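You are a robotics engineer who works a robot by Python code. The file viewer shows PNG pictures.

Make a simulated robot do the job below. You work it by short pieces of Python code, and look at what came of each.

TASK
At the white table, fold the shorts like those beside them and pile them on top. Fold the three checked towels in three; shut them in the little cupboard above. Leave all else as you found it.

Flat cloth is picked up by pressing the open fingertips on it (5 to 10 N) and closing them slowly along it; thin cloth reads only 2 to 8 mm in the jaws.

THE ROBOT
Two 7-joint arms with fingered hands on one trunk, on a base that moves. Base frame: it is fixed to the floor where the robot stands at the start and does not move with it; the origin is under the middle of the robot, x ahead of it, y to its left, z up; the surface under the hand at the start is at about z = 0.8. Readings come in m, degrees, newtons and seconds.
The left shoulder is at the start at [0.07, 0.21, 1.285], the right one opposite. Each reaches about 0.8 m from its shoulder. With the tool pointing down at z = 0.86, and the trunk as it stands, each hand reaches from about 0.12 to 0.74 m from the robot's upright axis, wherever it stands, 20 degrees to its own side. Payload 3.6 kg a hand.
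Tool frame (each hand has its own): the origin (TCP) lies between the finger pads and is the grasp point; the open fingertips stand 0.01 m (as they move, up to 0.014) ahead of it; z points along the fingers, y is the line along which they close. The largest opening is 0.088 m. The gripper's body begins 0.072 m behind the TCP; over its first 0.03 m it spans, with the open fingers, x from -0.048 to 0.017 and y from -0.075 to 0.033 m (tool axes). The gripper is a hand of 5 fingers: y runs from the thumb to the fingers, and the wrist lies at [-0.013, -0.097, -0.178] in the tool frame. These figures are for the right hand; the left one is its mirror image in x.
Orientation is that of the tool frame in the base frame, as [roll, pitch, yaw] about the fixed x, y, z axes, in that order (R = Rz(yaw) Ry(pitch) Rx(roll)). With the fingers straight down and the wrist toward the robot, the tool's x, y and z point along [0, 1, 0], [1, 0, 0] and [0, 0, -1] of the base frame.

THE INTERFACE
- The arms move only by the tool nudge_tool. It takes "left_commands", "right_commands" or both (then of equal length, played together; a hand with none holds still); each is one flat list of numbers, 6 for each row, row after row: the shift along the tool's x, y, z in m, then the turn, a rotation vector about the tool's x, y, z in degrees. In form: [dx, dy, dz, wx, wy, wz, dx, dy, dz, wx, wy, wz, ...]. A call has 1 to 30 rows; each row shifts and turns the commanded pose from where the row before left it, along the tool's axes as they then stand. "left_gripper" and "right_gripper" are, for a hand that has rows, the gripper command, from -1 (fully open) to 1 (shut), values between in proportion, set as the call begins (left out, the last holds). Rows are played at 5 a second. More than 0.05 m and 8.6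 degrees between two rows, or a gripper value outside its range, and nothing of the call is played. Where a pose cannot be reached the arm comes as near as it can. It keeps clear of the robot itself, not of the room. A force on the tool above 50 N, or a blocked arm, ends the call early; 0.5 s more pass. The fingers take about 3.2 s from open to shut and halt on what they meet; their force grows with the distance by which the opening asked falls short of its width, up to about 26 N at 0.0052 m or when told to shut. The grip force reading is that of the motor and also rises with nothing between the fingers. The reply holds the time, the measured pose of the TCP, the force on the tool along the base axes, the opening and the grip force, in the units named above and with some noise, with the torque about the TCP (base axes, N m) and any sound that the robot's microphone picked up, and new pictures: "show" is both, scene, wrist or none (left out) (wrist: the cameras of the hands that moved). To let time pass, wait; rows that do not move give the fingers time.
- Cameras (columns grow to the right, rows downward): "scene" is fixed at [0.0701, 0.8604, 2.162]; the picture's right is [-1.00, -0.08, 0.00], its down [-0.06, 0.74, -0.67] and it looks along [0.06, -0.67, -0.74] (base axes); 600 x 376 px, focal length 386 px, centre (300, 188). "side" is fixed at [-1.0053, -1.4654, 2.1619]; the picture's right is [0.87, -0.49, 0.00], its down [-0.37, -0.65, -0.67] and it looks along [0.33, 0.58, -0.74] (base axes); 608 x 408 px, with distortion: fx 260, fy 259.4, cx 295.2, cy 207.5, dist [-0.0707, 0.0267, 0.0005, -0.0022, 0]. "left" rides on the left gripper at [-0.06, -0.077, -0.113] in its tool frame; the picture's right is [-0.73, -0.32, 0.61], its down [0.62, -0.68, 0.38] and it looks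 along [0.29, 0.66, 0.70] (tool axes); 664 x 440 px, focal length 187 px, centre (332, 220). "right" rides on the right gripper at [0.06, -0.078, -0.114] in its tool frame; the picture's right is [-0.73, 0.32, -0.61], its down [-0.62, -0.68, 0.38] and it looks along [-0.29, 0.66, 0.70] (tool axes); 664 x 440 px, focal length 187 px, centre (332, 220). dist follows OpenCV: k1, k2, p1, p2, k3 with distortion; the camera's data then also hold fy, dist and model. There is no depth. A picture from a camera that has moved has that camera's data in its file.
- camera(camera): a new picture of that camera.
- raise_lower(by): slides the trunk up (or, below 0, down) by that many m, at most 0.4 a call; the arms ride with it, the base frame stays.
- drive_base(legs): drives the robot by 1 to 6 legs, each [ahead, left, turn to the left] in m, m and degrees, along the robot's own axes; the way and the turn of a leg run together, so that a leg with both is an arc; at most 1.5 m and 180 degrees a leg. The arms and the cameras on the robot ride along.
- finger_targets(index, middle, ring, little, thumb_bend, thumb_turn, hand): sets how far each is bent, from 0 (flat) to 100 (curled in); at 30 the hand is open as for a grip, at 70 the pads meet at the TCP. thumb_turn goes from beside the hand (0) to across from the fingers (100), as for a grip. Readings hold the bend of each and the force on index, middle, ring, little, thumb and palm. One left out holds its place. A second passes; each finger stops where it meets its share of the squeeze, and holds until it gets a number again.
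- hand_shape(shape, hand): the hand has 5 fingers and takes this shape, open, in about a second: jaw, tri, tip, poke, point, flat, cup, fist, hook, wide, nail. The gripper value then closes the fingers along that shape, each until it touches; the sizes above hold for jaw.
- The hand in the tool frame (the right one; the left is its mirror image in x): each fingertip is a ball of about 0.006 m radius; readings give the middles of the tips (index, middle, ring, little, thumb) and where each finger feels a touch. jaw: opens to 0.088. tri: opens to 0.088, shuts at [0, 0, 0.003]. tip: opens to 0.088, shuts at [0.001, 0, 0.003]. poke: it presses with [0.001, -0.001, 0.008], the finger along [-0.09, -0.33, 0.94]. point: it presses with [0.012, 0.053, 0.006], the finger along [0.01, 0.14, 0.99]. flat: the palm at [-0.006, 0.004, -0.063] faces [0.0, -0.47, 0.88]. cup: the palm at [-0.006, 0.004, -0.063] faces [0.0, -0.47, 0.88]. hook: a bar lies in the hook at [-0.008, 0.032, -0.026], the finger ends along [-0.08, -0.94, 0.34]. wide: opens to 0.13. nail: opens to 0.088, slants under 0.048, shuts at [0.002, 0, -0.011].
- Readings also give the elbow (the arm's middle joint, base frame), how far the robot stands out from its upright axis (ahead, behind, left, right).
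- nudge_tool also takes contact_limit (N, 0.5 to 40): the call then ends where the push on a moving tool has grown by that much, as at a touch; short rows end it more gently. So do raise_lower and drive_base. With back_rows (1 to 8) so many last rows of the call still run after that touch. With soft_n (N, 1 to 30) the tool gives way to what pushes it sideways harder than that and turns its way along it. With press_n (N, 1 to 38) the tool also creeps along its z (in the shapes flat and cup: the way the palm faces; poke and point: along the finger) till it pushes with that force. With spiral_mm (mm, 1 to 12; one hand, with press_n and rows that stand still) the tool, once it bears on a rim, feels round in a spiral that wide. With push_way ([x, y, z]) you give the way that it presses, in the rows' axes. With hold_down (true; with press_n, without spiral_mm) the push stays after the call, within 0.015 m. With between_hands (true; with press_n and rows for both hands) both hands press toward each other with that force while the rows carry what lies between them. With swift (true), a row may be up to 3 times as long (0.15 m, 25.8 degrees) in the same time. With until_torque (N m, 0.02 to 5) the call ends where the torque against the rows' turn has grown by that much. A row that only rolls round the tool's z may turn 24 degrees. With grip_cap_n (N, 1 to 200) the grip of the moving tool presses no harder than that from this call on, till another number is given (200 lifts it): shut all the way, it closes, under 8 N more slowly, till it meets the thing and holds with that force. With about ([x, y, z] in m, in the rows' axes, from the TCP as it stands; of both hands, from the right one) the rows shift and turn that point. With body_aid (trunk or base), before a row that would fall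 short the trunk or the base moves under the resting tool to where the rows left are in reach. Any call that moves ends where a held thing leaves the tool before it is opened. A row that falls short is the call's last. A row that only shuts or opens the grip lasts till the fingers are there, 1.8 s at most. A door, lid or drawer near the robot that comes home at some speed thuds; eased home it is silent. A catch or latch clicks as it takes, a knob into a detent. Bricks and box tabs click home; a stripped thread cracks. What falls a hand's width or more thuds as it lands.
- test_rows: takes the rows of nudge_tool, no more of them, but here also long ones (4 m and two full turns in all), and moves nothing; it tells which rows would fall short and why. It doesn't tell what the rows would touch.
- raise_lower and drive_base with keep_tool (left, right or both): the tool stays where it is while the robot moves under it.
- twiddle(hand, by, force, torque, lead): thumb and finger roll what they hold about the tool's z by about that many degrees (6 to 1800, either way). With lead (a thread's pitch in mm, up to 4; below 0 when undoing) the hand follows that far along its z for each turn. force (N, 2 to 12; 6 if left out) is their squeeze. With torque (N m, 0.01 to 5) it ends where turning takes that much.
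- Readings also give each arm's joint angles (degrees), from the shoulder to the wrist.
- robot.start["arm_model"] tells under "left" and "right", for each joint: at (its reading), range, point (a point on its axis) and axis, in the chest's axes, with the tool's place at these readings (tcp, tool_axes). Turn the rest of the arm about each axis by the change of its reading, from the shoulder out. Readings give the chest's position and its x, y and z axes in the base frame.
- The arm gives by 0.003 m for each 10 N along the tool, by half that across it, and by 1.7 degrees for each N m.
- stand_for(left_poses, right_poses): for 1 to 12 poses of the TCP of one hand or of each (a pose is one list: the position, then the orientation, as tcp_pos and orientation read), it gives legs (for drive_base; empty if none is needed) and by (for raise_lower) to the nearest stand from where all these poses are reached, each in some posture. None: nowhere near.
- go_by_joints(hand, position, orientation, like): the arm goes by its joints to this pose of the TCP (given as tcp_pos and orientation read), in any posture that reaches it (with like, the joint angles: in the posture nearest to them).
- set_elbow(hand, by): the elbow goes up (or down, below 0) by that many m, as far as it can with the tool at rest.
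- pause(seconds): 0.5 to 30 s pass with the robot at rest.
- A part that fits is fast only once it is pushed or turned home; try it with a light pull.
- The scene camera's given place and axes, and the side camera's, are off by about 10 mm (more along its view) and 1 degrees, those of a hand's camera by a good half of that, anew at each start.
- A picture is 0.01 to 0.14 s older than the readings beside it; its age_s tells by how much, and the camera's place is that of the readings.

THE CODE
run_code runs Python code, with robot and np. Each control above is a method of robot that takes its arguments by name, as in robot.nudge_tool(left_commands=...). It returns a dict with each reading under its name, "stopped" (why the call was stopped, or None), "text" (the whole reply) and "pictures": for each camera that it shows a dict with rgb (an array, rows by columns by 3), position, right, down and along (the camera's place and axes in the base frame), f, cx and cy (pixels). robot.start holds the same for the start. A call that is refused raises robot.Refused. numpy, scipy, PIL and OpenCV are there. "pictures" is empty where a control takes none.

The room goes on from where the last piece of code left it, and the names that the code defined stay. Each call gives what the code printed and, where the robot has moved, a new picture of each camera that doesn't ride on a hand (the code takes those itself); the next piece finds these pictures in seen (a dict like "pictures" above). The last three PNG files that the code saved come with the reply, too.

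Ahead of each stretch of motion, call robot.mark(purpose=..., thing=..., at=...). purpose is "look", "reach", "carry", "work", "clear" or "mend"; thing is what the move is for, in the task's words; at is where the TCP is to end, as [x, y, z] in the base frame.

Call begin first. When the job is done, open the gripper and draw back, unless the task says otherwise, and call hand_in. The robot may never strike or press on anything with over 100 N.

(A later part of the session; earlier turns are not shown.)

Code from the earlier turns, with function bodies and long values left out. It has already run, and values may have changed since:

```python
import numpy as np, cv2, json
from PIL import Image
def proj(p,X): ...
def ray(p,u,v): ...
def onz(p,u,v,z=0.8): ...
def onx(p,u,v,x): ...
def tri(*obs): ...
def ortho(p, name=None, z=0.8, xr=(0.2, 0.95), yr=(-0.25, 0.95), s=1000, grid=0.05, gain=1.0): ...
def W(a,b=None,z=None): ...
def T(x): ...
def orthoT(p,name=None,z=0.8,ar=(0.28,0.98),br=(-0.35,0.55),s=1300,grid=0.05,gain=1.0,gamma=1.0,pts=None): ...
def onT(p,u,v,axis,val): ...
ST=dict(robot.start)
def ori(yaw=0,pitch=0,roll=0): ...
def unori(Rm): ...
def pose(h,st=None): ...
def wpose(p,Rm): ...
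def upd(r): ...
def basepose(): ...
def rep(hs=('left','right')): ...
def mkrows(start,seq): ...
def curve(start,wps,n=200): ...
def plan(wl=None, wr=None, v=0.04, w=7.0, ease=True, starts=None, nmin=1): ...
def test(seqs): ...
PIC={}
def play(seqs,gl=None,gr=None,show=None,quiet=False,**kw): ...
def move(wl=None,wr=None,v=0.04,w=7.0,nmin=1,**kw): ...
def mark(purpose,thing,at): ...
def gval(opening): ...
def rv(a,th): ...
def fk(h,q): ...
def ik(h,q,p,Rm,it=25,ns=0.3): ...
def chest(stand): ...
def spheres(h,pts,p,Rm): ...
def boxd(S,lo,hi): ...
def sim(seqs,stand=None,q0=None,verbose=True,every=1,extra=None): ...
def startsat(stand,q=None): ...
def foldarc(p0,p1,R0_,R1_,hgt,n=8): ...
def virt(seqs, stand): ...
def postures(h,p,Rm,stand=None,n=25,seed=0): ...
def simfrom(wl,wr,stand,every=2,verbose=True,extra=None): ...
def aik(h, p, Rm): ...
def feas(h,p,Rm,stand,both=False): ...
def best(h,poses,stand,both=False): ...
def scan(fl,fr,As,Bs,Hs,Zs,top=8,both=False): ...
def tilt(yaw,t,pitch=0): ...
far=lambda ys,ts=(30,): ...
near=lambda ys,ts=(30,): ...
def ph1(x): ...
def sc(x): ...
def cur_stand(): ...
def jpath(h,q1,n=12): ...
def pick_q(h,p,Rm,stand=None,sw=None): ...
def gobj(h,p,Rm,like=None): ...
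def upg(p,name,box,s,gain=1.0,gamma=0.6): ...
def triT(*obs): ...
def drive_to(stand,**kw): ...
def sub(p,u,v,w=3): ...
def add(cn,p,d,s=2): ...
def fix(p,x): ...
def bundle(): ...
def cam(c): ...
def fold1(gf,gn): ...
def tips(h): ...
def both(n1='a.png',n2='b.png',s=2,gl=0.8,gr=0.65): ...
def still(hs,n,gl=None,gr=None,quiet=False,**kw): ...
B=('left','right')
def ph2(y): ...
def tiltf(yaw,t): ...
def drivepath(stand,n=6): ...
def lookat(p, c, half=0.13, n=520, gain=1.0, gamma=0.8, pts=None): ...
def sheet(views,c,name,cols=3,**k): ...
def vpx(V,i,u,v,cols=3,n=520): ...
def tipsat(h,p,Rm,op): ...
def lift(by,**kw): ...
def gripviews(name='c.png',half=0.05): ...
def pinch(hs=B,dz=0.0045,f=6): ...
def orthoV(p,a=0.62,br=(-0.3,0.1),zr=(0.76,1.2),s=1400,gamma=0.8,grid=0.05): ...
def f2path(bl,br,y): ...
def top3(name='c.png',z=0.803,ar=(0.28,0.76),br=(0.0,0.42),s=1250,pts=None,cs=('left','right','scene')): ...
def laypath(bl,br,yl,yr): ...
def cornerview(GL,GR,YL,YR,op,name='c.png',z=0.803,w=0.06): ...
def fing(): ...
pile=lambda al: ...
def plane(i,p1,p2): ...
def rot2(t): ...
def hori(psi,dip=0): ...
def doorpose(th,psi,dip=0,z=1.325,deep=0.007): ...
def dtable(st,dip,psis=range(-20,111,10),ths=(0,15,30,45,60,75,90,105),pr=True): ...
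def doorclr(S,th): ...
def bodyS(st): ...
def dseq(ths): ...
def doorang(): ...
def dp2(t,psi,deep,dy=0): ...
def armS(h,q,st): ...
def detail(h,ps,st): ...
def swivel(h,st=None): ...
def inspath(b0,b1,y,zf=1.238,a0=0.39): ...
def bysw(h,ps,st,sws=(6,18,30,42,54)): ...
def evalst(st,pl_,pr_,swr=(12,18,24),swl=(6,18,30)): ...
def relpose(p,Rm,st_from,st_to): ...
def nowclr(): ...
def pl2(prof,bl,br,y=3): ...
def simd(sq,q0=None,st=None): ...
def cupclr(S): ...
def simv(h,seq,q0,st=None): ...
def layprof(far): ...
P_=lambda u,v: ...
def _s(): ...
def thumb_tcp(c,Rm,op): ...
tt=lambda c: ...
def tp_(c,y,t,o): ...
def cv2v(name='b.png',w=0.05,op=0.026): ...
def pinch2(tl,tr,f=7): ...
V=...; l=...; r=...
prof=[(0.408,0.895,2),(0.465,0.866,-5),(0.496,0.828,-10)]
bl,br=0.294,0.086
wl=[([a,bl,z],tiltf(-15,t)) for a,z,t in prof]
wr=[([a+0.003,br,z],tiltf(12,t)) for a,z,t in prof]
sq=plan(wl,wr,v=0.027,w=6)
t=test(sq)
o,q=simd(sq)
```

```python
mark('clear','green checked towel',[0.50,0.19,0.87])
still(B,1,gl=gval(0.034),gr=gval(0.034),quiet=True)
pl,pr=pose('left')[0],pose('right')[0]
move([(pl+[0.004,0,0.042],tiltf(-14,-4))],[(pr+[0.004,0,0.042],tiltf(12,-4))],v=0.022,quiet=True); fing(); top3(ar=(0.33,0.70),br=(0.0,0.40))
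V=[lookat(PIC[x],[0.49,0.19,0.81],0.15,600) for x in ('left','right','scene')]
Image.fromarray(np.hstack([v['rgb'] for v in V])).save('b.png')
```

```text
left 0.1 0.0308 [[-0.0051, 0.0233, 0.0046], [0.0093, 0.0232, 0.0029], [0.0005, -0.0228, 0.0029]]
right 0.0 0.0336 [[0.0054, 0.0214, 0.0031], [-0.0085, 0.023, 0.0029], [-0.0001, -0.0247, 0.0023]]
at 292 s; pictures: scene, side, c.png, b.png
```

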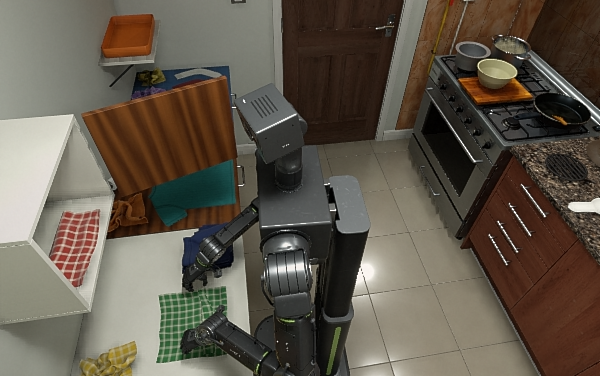

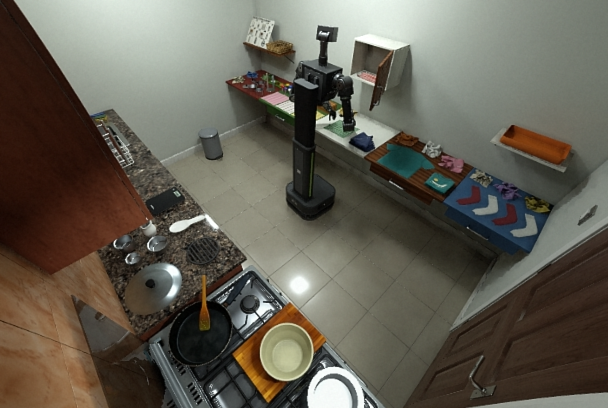

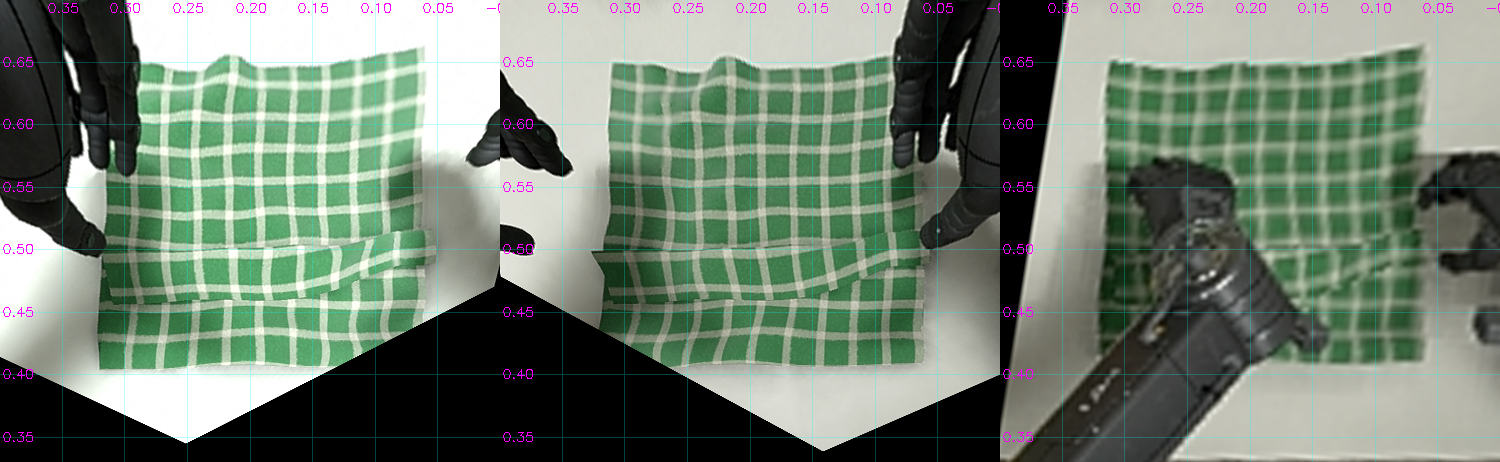

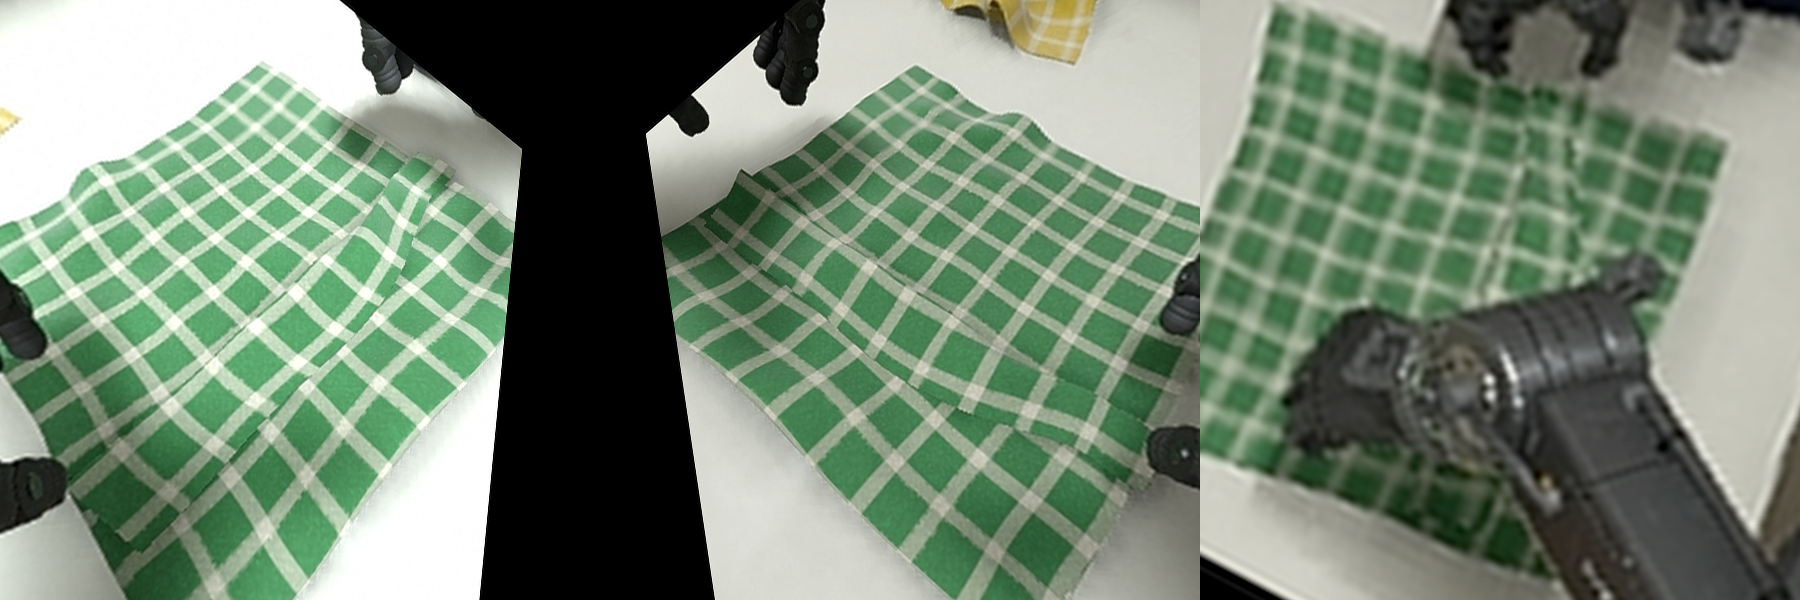

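```python
l,r=PIC['left'],PIC['right']
def heightmap(l,r,ar,br,zs,s=2000,win=21):
    best_=None
    sc=[]
    for z in zs:
        A=orthoT(l,z=z,ar=ar,br=br,s=s,grid=10).astype(np.float32)[...,0]; Bm=orthoT(r,z=z,ar=ar,br=br,s=s,grid=10).astype(np.float32)[...,0]
        f=lambda x: cv2.GaussianBlur(x,(0,0),win/3)
        A=A-f(A); Bm=Bm-f(Bm); sc.append(f(A*Bm)/np.sqrt(f(A*A)*f(Bm*Bm)+1))
    sc=np.array(sc); return np.array(zs)[sc.argmax(0)],sc.max(0)
ar=(0.40,0.56); br=(0.05,0.33)
Hm,Cf=heightmap(l,r,ar,br,np.arange(0.796,0.826,0.001),win=15)
np.set_printoptions(linewidth=200)
bs=np.arange(0.30,0.06,-0.025); print('b   ',bs.round(3))
for a in np.arange(0.55,0.405,-0.01):
    i=int((ar[1]-a)*2000); print('%.2f'%a,' '.join(('%5d'%round((Hm[i,int((br[1]-b)*2000)]-0.8)*1000) if Cf[i,int((br[1]-b)*2000)]>0.6 else '    .') for b in bs))
```

```text
b    [0.3   0.275 0.25  0.225 0.2   0.175 0.15  0.125 0.1   0.075]
0.55    -2     1     1     2    -1    -1     0     1     0    -3
0.54    -2    -1     1     2     0     1     0    -4    -4    -3
0.53    -2    -2     0     1     0     2     0    -4    -4     1
0.52    -2    -2     0     0     0     2     1     1     1     2
0.51     0    -1    -1     1    -1     2     2     1     .     .
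0.50     9     3     4     9     5     9     9     9     9     6
0.49     6     2     4     8     8     9    11     8     6     5
0.48     3     1     5     5     3     4     7     6     4     3
0.47     3     1     5     3     2     3     5     4     3     5
0.46     8     6     1     3     1     2     3     4     4     5
0.45     0     0     1     3     2     1     4     3     2     4
0.44     1     1     2     3     5     6     5     2     2     .
0.43     4     4     6     5     9     9     8     5     4     .
0.42     .     7     9    10    13    11    10     8     .     .
0.41     .     .    10    13    14    11     9     .     .     .
at 292 s; pictures: none, as the robot has not moved
```

```python
o0=0.013
GL=np.array([0.455,0.280,0.8185]); GR=np.array([0.4665,0.116,0.8185]); RLs,RRs=ori(-12,6),ori(12,6)
sq=plan([(GL+[0.008,0.003,0.022],RLs),(GL,RLs)],[(GR+[0.006,-0.005,0.022],RRs),(GR,RRs)],v=0.016,w=6); t=test(sq); print(len(sq['left']),t[:60]); res,q=sim(sq,extra=pile)
if t.startswith('every') and res[:,2].min()>0.015:
    mark('mend','green checked towel',(GL+GR)/2)
    play(sq,gl=gval(o0),gr=gval(o0)); fing(); gripviews('b.png',0.05)
```

```text
7 every row is in reach
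left fingertips at the last pose, as n
 err 0.000 margin 26 arms 0.045 cup 0.266 body 0.054 table 0.074 extra 0.065 | qL [-15.  26. -42.  96. -30. -38.  60.] qR [ -7.  18. -48.  90. -29. -40.  54.]
t 293.4 stopped None base [ 0.1261  0.1789 -3.2   ] chestz 1.3997
  left [0.4547 0.2799 0.8194] ypr [-11.9   6.3  -0.3] F [ 0.1  0.4 -0.3] open 0.0154 gf 0.0 ff [0.0, 0.0, 0.0, 0.1, 0.1, 0.0] elb [0.141 0.484 1.116] q [-18.8, 21.0, -34.3, 96.7, -28.4, -34.6, 51.1]
  right [0.4658 0.116  0.8188] ypr [11.9  5.8 -0.2] F [ 0.3 -0.5  0.7] open 0.0129 gf 0.1 ff [0.0, 0.0, 0.0, 0.0, 0.0, 0.0] elb [ 0.143 -0.086  1.099] q [-11.4, 13.7, -40.7, 90.6, -27.6, -37.4, 45.1]
left 0.0 0.0154 [[-0.0046, 0.0133, 0.0031], [0.0092, 0.0129, 0.0029], [-0.0007, -0.0127, 0.002]]
right 0.1 0.0129 [[0.0048, 0.0122, 0.0028], [-0.0091, 0.0134, 0.0029], [-0.0003, -0.0126, 0.0032]]
at 293 s; pictures: scene, side, b.png
```

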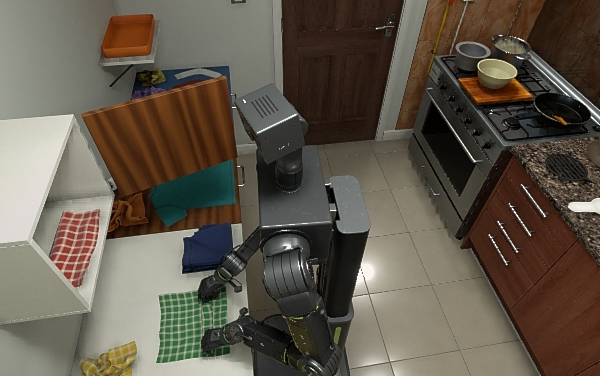

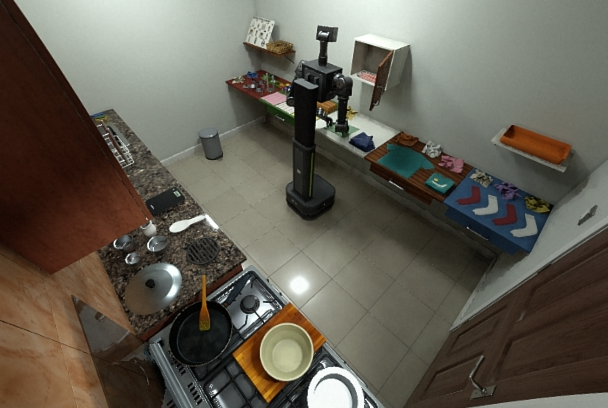

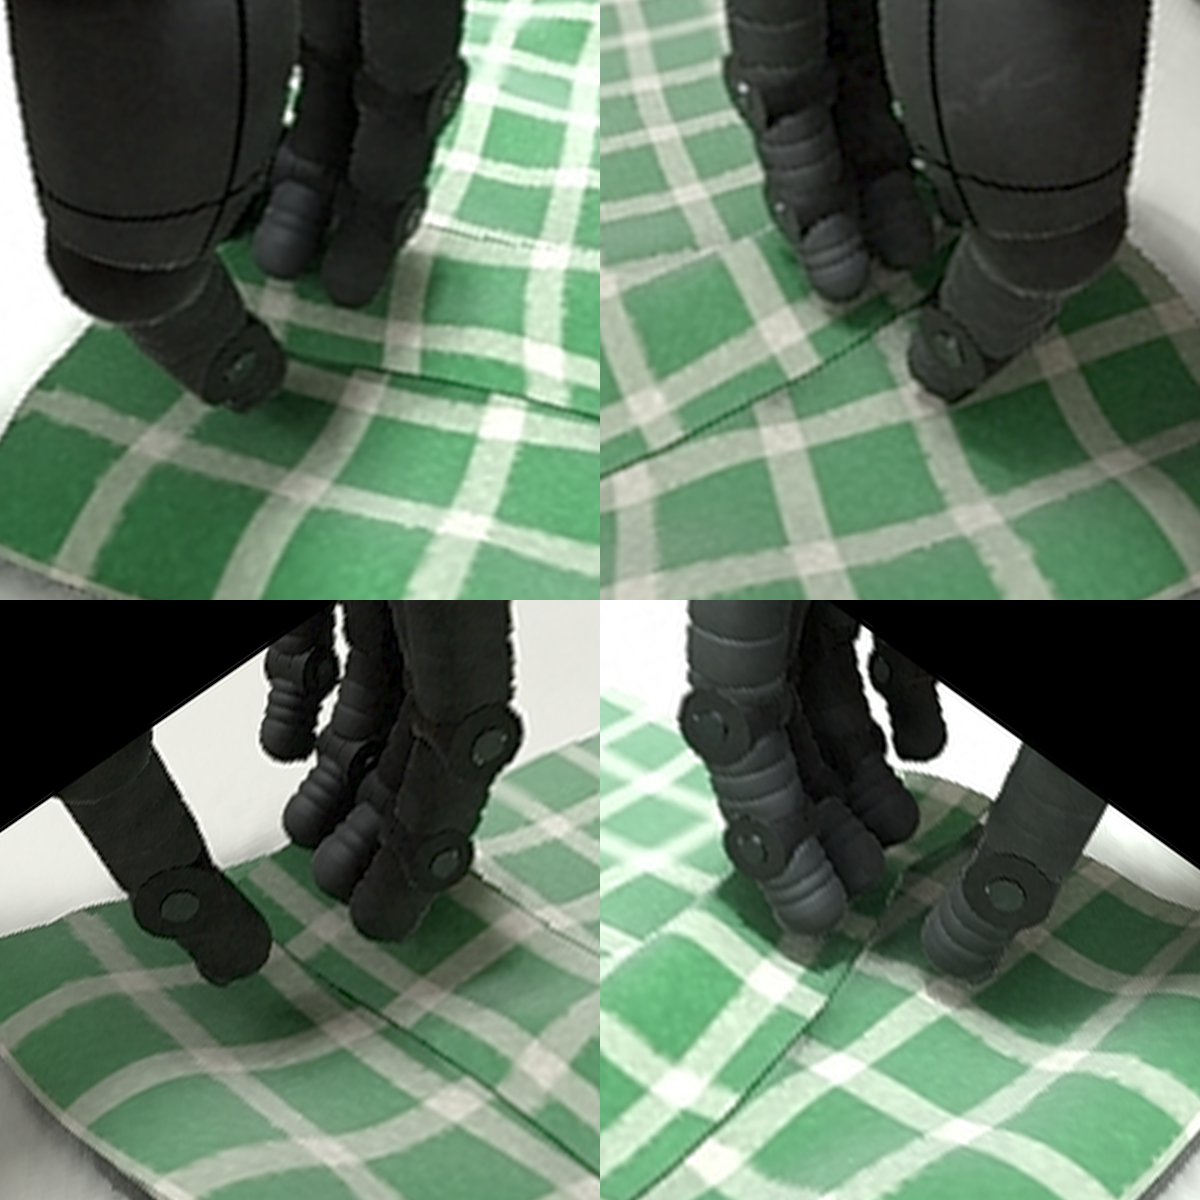

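```python
pl,pr=pose('left')[0],pose('right')[0]
move([(pl-[0,0,0.0045],RLs)],[(pr-[0,0,0.0045],RRs)],v=0.004,press_n=3,nmin=3,quiet=True); print([(pose(h)[0].round(4),ST[h+'_force']) for h in B])
pl,pr=pose('left')[0],pose('right')[0]; n=14
sq={'left':[(pl+0.032*k/n*np.array([np.cos(np.radians(12)),-np.sin(np.radians(12)),0]),ori(-12,6-5*min(1,k/8))) for k in range(1,n+1)],
    'right':[(pr+0.032*k/n*np.array([np.cos(np.radians(12)),np.sin(np.radians(12)),0]),ori(12,6-5*min(1,k/8))) for k in range(1,n+1)]}
play(sq,gl=gval(0.084),gr=gval(0.084),press_n=3); fing(); gripviews('b.png',0.07); top3(ar=(0.33,0.70),br=(0.0,0.40))
```

```text
[(array([0.4548, 0.2803, 0.8114]), [0.3, 0.5, 0.4]), (array([0.4663, 0.1163, 0.814 ]), [0.7, 0.1, 0.6])]
t 298.2 stopped None base [ 0.1261  0.1789 -3.2   ] chestz 1.3997
  left [0.486  0.2735 0.81  ] ypr [-12.3   1.2  -0. ] F [-0.2  0.5  2. ] open 0.0826 gf 0.1 ff [0.0, 0.0, 0.0, 0.0, 0.0, 0.1] elb [0.185 0.477 1.107] q [-9.8, 20.6, -37.7, 91.6, -17.3, -39.9, 45.1]
  right [0.498  0.123  0.8091] ypr [11.8  0.9  0.2] F [ 0.4 -0.1  1.6] open 0.0794 gf 0.0 ff [0.0, 0.0, 0.0, 0.0, 0.0, 0.0] elb [ 0.187 -0.077  1.094] q [-3.2, 11.4, -42.3, 83.8, -17.7, -41.5, 40.1]
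left 0.1 0.0826 [[-0.0045, 0.0486, 0.0019], [0.0093, 0.048, 0.0032], [-0.0001, -0.0501, 0.0011]]
right 0.0 0.0794 [[0.0049, 0.047, 0.0024], [-0.0092, 0.0481, 0.0024], [-0.0004, -0.0494, 0.0011]]
at 298 s; pictures: scene, side, b.png, c.png
```

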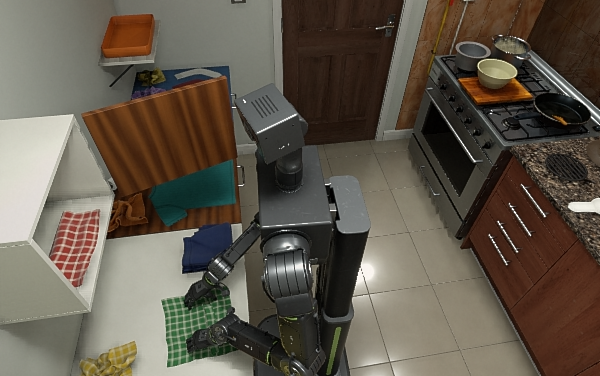

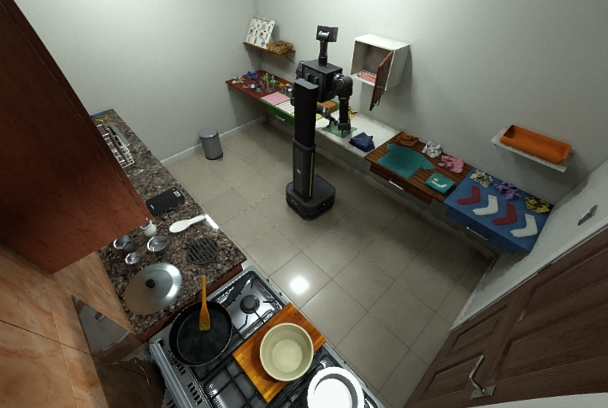

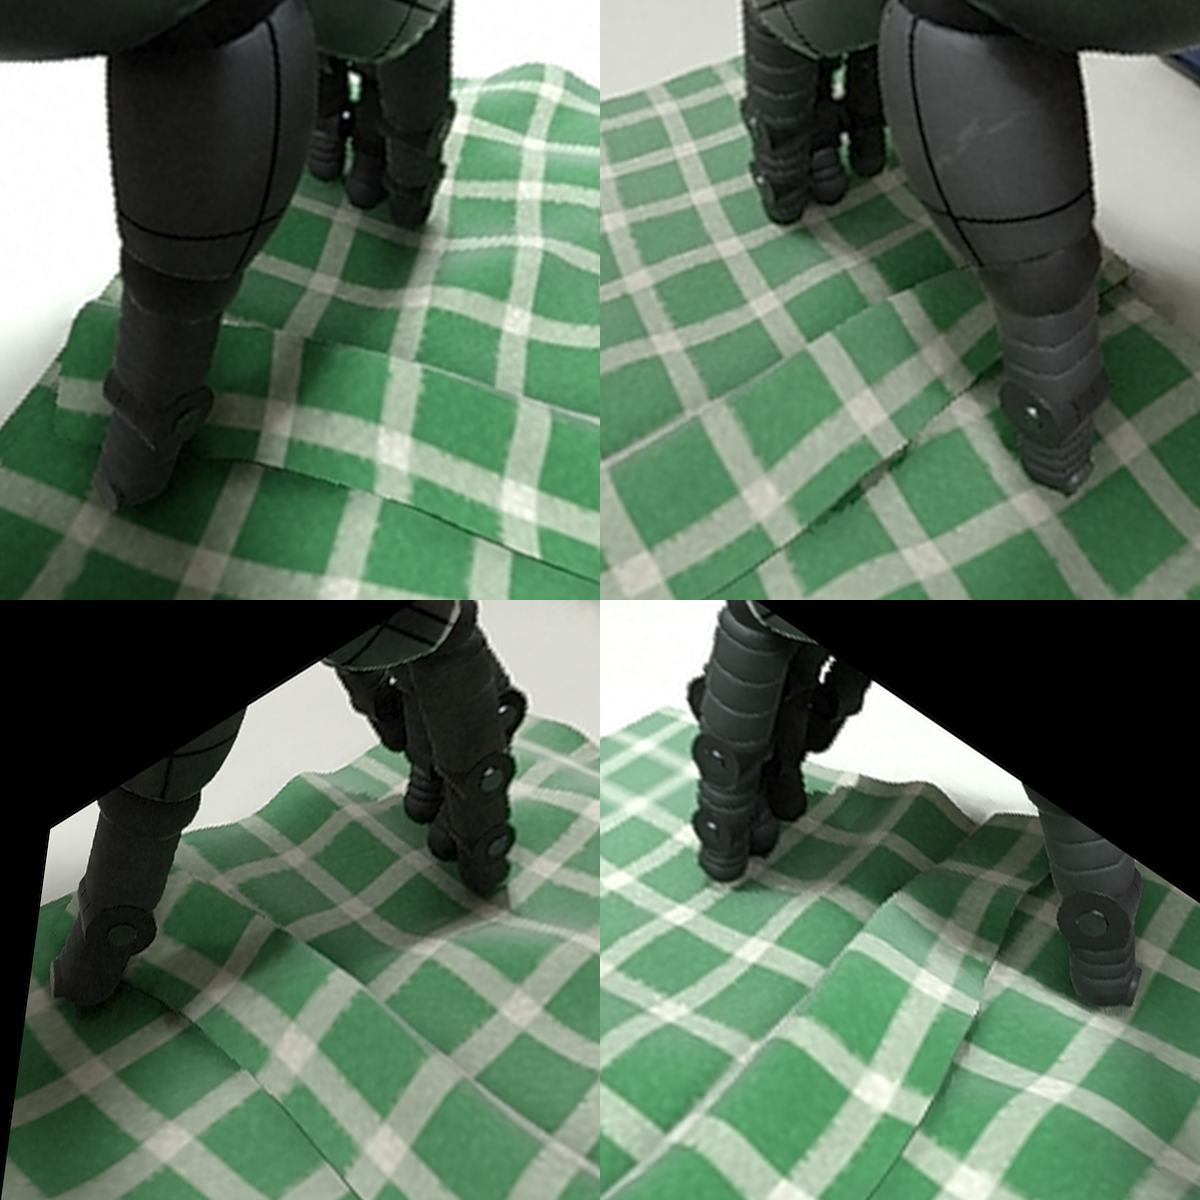

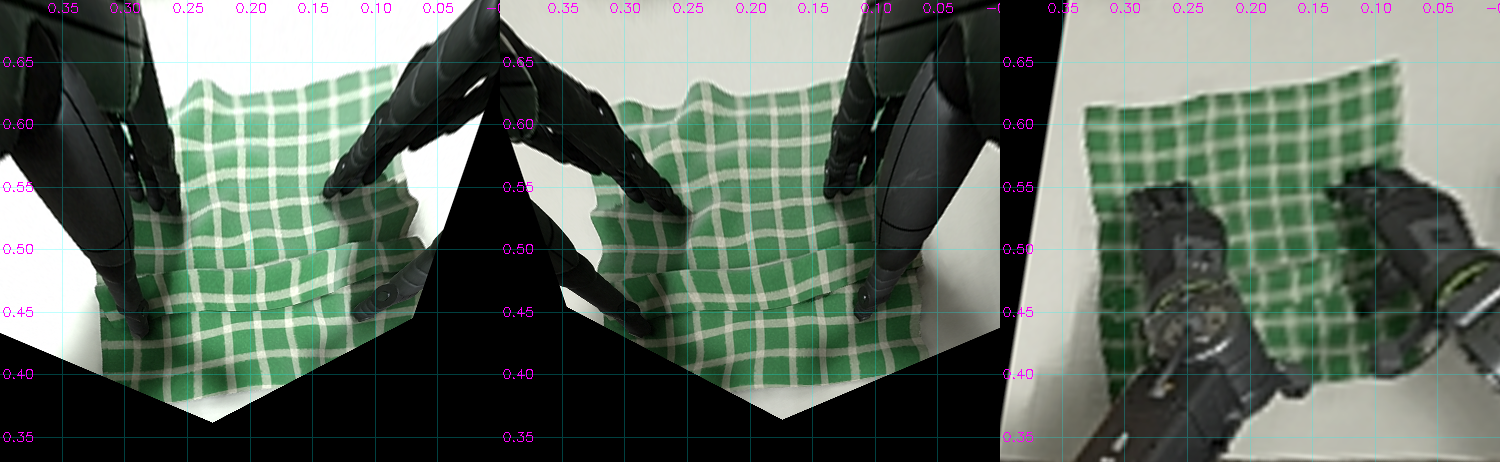

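```python
o0=0.012
pl,pr=pose('left')[0],pose('right')[0]
GL=np.array([0.443,0.283,0.8155]); GR=np.array([0.463,0.118,0.8155]); RLs,RRs=ori(-8,2),ori(12,2)
mark('mend','green checked towel',(GL+GR)/2)
move([(pl+[0,0,0.02],RLs)],[(pr+[0,0,0.02],RRs)],v=0.02,quiet=True)
sq=plan([(GL+[0.01,0,0.016],RLs),(GL+[0,0,0.012],RLs),(GL+[0,0,0.008],RLs)],[(GR+[0.01,0,0.016],RRs),(GR+[0,0,0.012],RRs),(GR+[0,0,0.008],RRs)],v=0.006,w=6,nmin=11); t=test(sq); print(len(sq['left']),t[:60]); res,q=sim(sq,extra=pile)
if t.startswith('every') and res[:,2].min()>0.015:
    play(sq,gl=gval(o0),gr=gval(o0)); fing(); cv2v(op=o0); top3(ar=(0.33,0.70),br=(0.0,0.40))
```

```text
11 every row is in reach
left fingertips at the last pose, as n
 err 0.000 margin 34 arms 0.022 cup 0.305 body 0.053 table 0.082 extra 0.077 | qL [-14.  27. -44. 100. -27. -46.  62.] qR [ -4.  19. -51.  92. -22. -46.  52.]
t 301.9 stopped None base [ 0.1261  0.1789 -3.2   ] chestz 1.3997
  left [0.443  0.2833 0.8238] ypr [-8.   1.7 -0. ] F [0.6 1.1 0.3] open 0.0115 gf 0.0 ff [0.1, 0.0, 0.0, 0.0, 0.0, 0.0] elb [0.136 0.481 1.116] q [-19.6, 20.6, -34.1, 99.8, -24.8, -42.1, 49.5]
  right [0.4632 0.1173 0.8241] ypr [12.2  2.2  0. ] F [-0.1  0.   0.4] open 0.0115 gf 0.1 ff [0.0, 0.0, 0.0, 0.0, 0.1, 0.1] elb [ 0.15  -0.09   1.099] q [-10.1, 14.3, -41.6, 92.6, -21.6, -42.5, 41.0]
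left 0.0 0.0115 [[-0.005, 0.0123, 0.0028], [0.0085, 0.0124, 0.004], [-0.0004, -0.0132, 0.0027]]
right 0.1 0.0115 [[0.0042, 0.0122, 0.0036], [-0.0087, 0.0127, 0.0044], [-0.0001, -0.0134, 0.0014]]
at 302 s; pictures: scene, side, b.png, c.png
```

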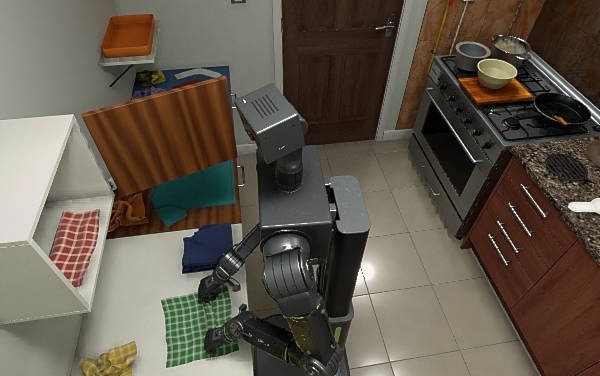

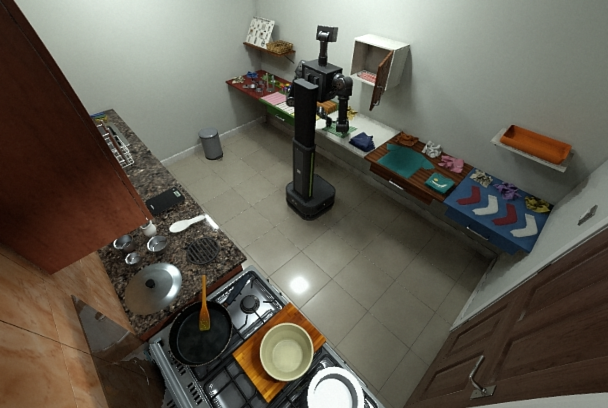

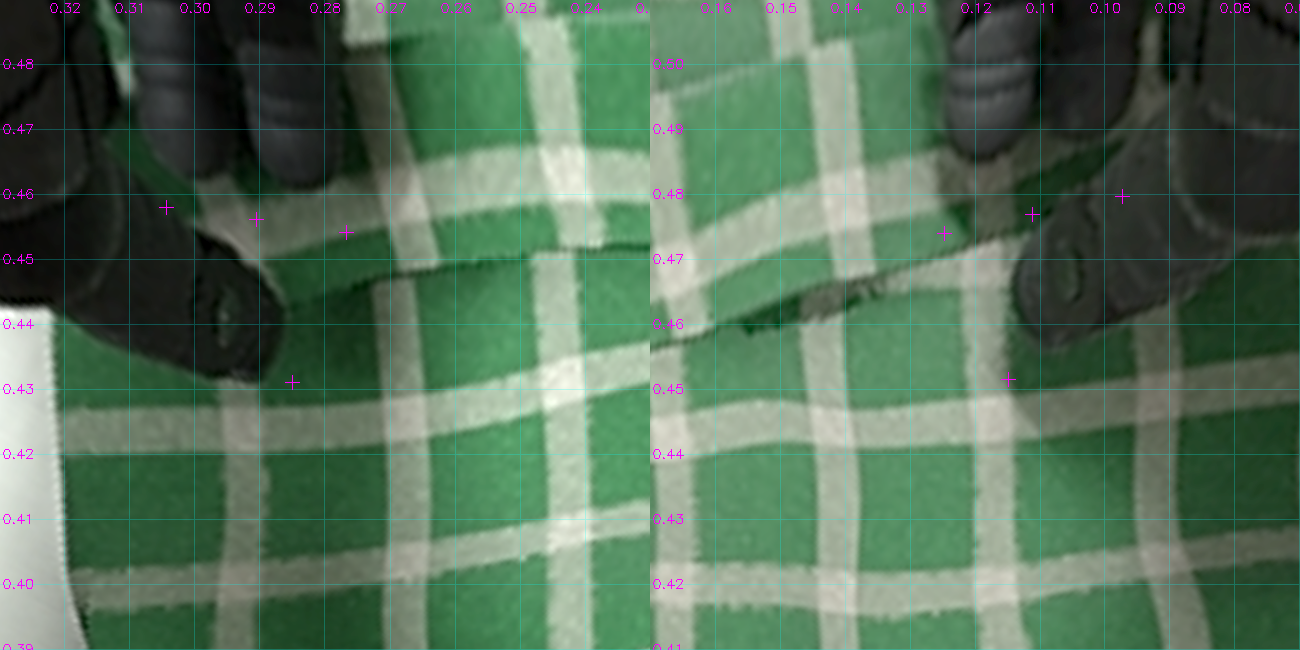

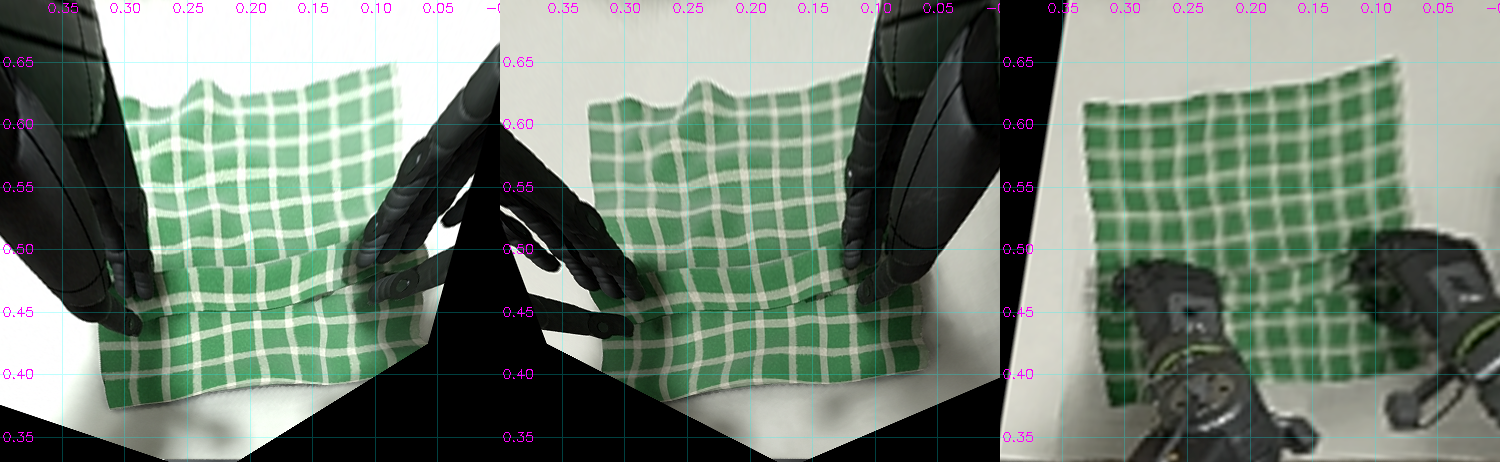

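```python
RLs,RRs=ori(-10,2),ori(13,2)
move([([0.4415,0.284,0.816],RLs),([0.4415,0.284,0.8115],RLs)],[([0.4655,0.123,0.816],RRs),([0.4655,0.123,0.8105],RRs)],v=0.005,press_n=5,nmin=5,quiet=True); print([(pose(h)[0].round(4),ST[h+'_force']) for h in B])
gripviews('b.png',0.05)
```

```text
[(array([0.4408, 0.2836, 0.8123]), [0.9, 1.0, 5.9]), (array([0.4655, 0.1241, 0.8105]), [-0.2, -2.7, 18.7])]
at 304 s; pictures: scene, side, b.png
```

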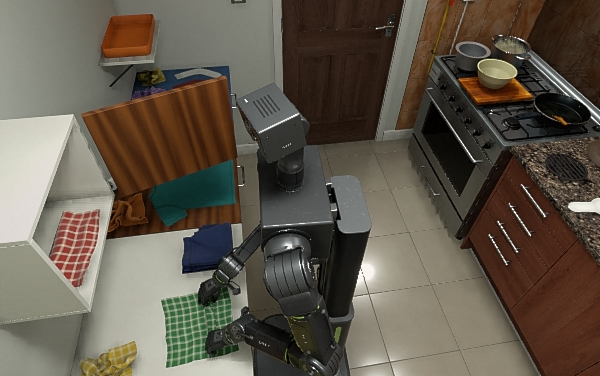

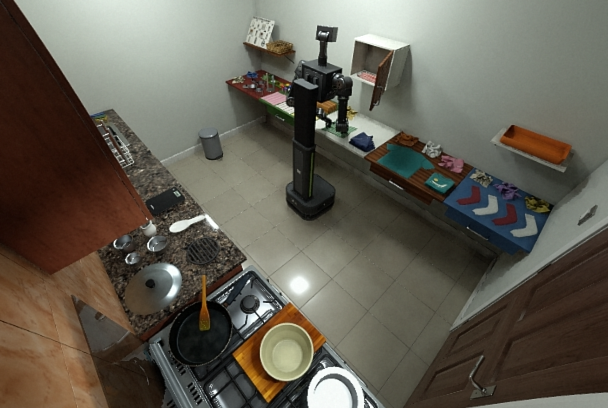

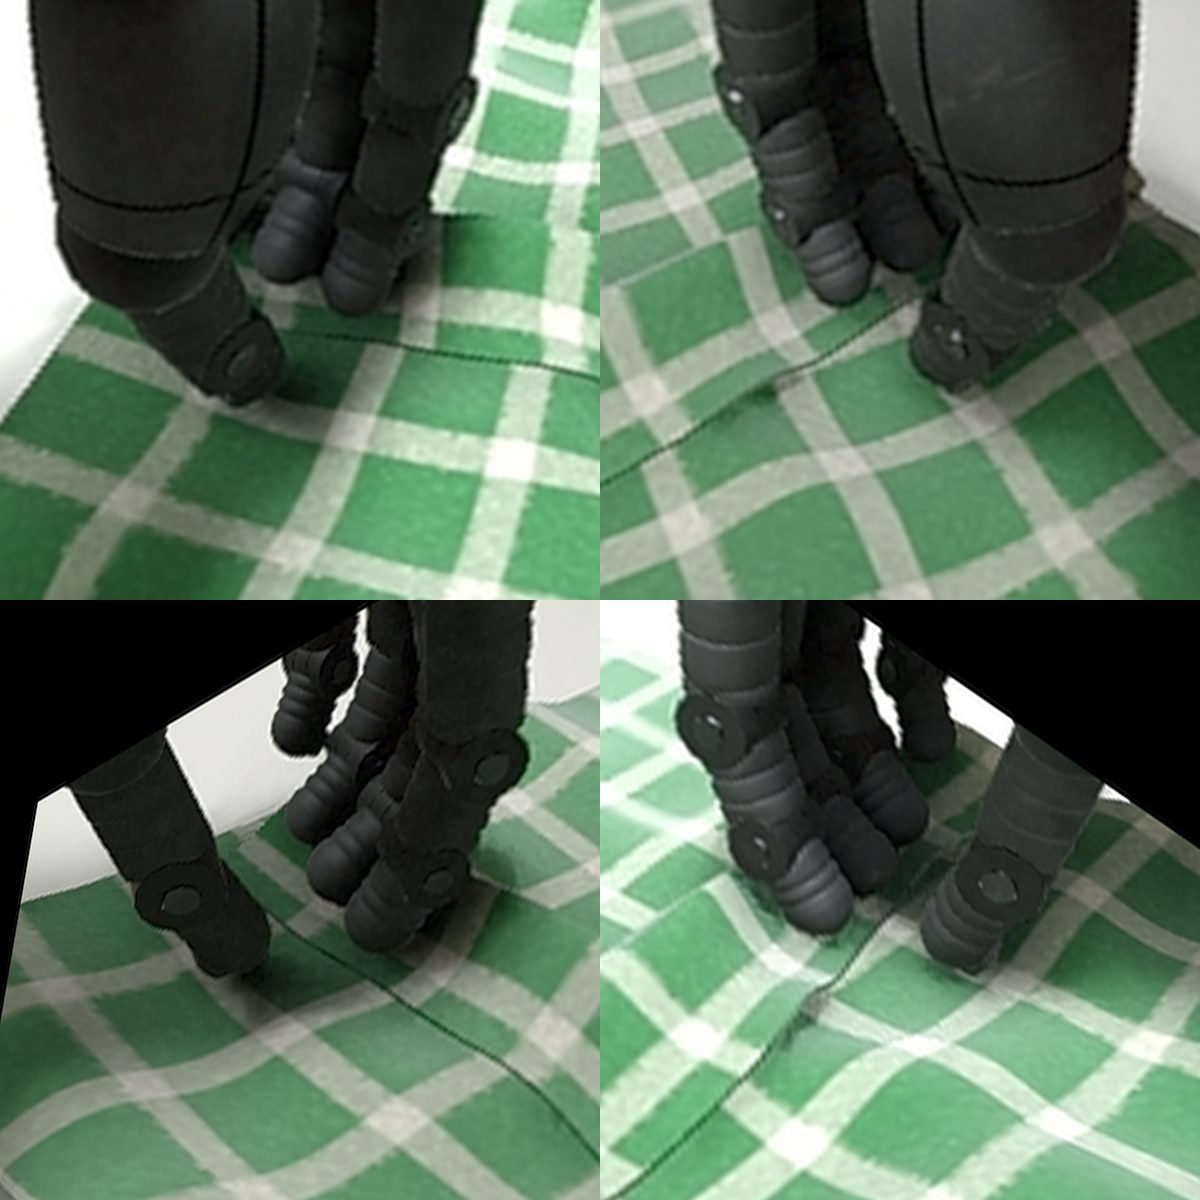

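```python
def spread(o1,d,n,p0,p1,dzr=0,f=5):
    pl,pr=pose('left')[0],pose('right')[0]
    sq={'left':[(pl+np.array([d*k/n,0,0]),ori(-10,p0+(p1-p0)*k/n)) for k in range(1,n+1)],
        'right':[(pr+np.array([d*k/n,0,dzr]),ori(13,p0+(p1-p0)*k/n)) for k in range(1,n+1)]}
    play(sq,gl=gval(o1),gr=gval(o1),press_n=f); fing()
spread(0.048,0.019,6,2,1,dzr=0.002); gripviews('b.png',0.06); top3(ar=(0.33,0.70),br=(0.0,0.40))
```

```text
t 305.4 stopped None base [ 0.1261  0.1788 -3.2   ] chestz 1.3998
  left [0.4592 0.2834 0.8115] ypr [-10.    0.6  -0.1] F [ 1.  -0.1  4.2] open 0.0318 gf 0.7 ff [0.0, 0.0, 0.0, 0.0, 0.1, 0.0] elb [0.159 0.482 1.111] q [-15.1, 21.0, -35.4, 95.2, -20.1, -40.7, 46.9]
  right [0.4839 0.1238 0.81  ] ypr [13.   0.5  0.2] F [-1.  -0.8  7.4] open 0.0378 gf 2.3 ff [0.0, 0.1, 0.0, 0.0, 0.0, 0.0] elb [ 0.177 -0.079  1.095] q [-5.0, 12.0, -42.3, 85.8, -17.5, -41.7, 38.7]
left 0.7 0.0318 [[-0.0051, 0.0214, 0.0027], [0.0091, 0.0261, 0.0033], [-0.001, -0.0183, 0.0019]]
right 2.3 0.0378 [[0.0049, 0.0223, 0.0032], [-0.0084, 0.0243, 0.0035], [0.0001, -0.0247, 0.0017]]
at 306 s; pictures: scene, side, b.png, c.png
```

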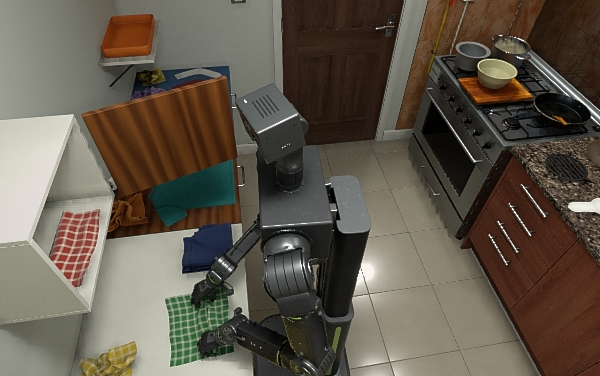

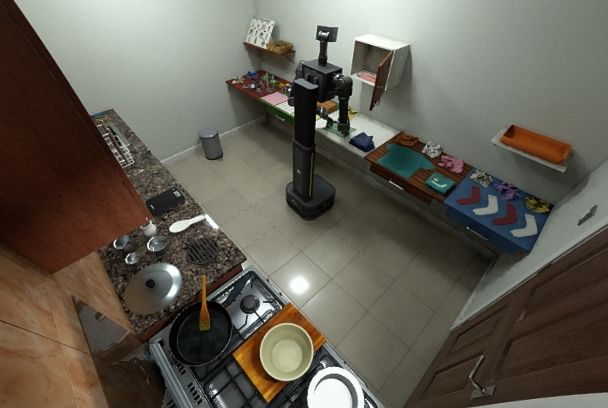

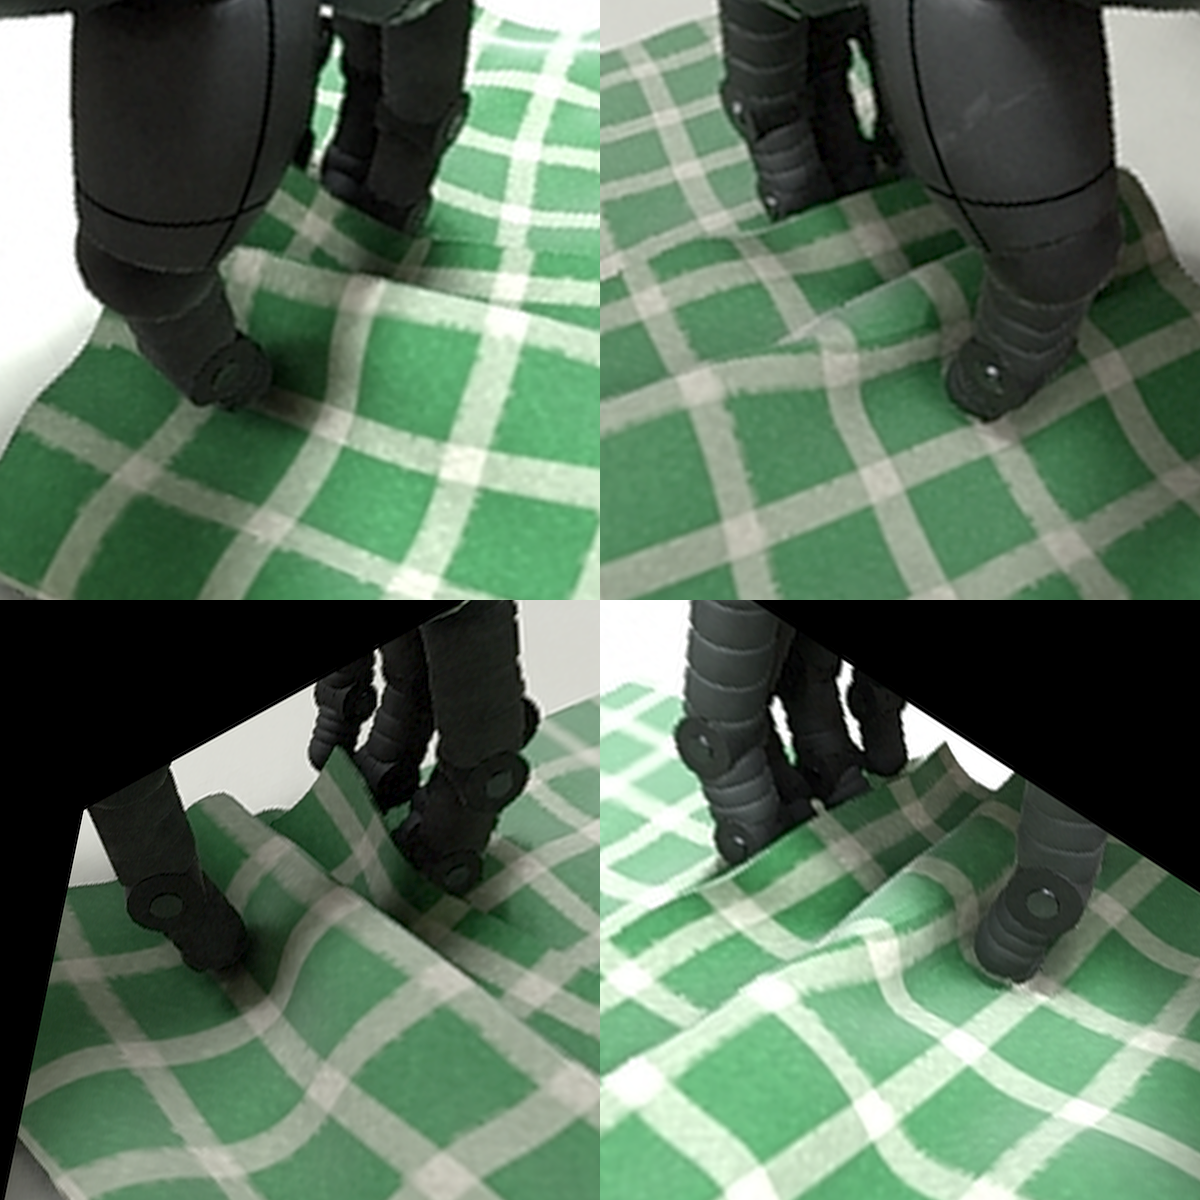

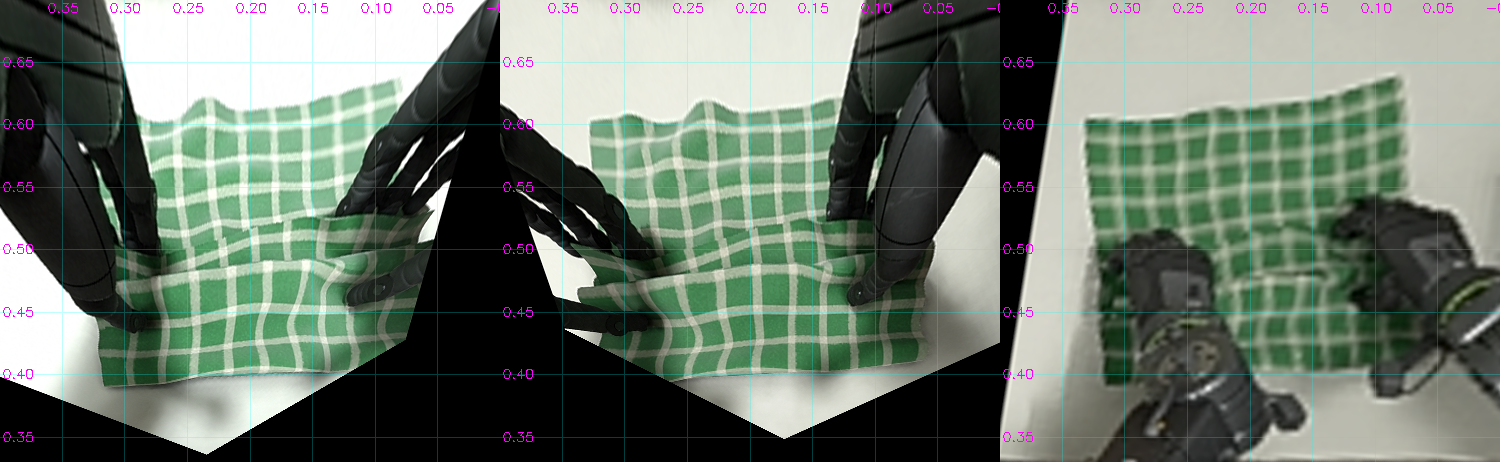

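```python
spread(0.066,0.014,6,0.6,0.8,dzr=0.001,f=4); gripviews('b.png',0.06); top3(ar=(0.33,0.70),br=(0.0,0.40))
```

```text
t 307.6 stopped None base [ 0.126   0.1788 -3.2   ] chestz 1.3998
  left [0.4728 0.2838 0.812 ] ypr [-9.9  0.5  0.3] F [-0.5 -0.1  6.4] open 0.0619 gf 2.7 ff [0.0, 0.0, 0.0, 0.0, 0.1, 0.1] elb [0.17  0.479 1.109] q [-12.8, 20.6, -35.6, 93.9, -18.6, -41.5, 45.8]
  right [0.4976 0.1241 0.8105] ypr [13.   0.6  0. ] F [-1.1 -0.1  6.6] open 0.057 gf 2.0 ff [0.0, 0.0, 0.0, 0.0, 0.1, 0.0] elb [ 0.188 -0.076  1.095] q [-2.9, 11.3, -42.3, 83.9, -16.4, -41.6, 38.0]
left 2.7 0.0619 [[-0.0042, 0.0316, 0.004], [0.0087, 0.0344, 0.0031], [-0.0002, -0.0322, 0.0025]]
right 2.0 0.057 [[0.005, 0.0325, 0.0038], [-0.0083, 0.0335, 0.0028], [0.0, -0.0339, 0.0027]]
at 308 s; pictures: scene, side, b.png, c.png
```

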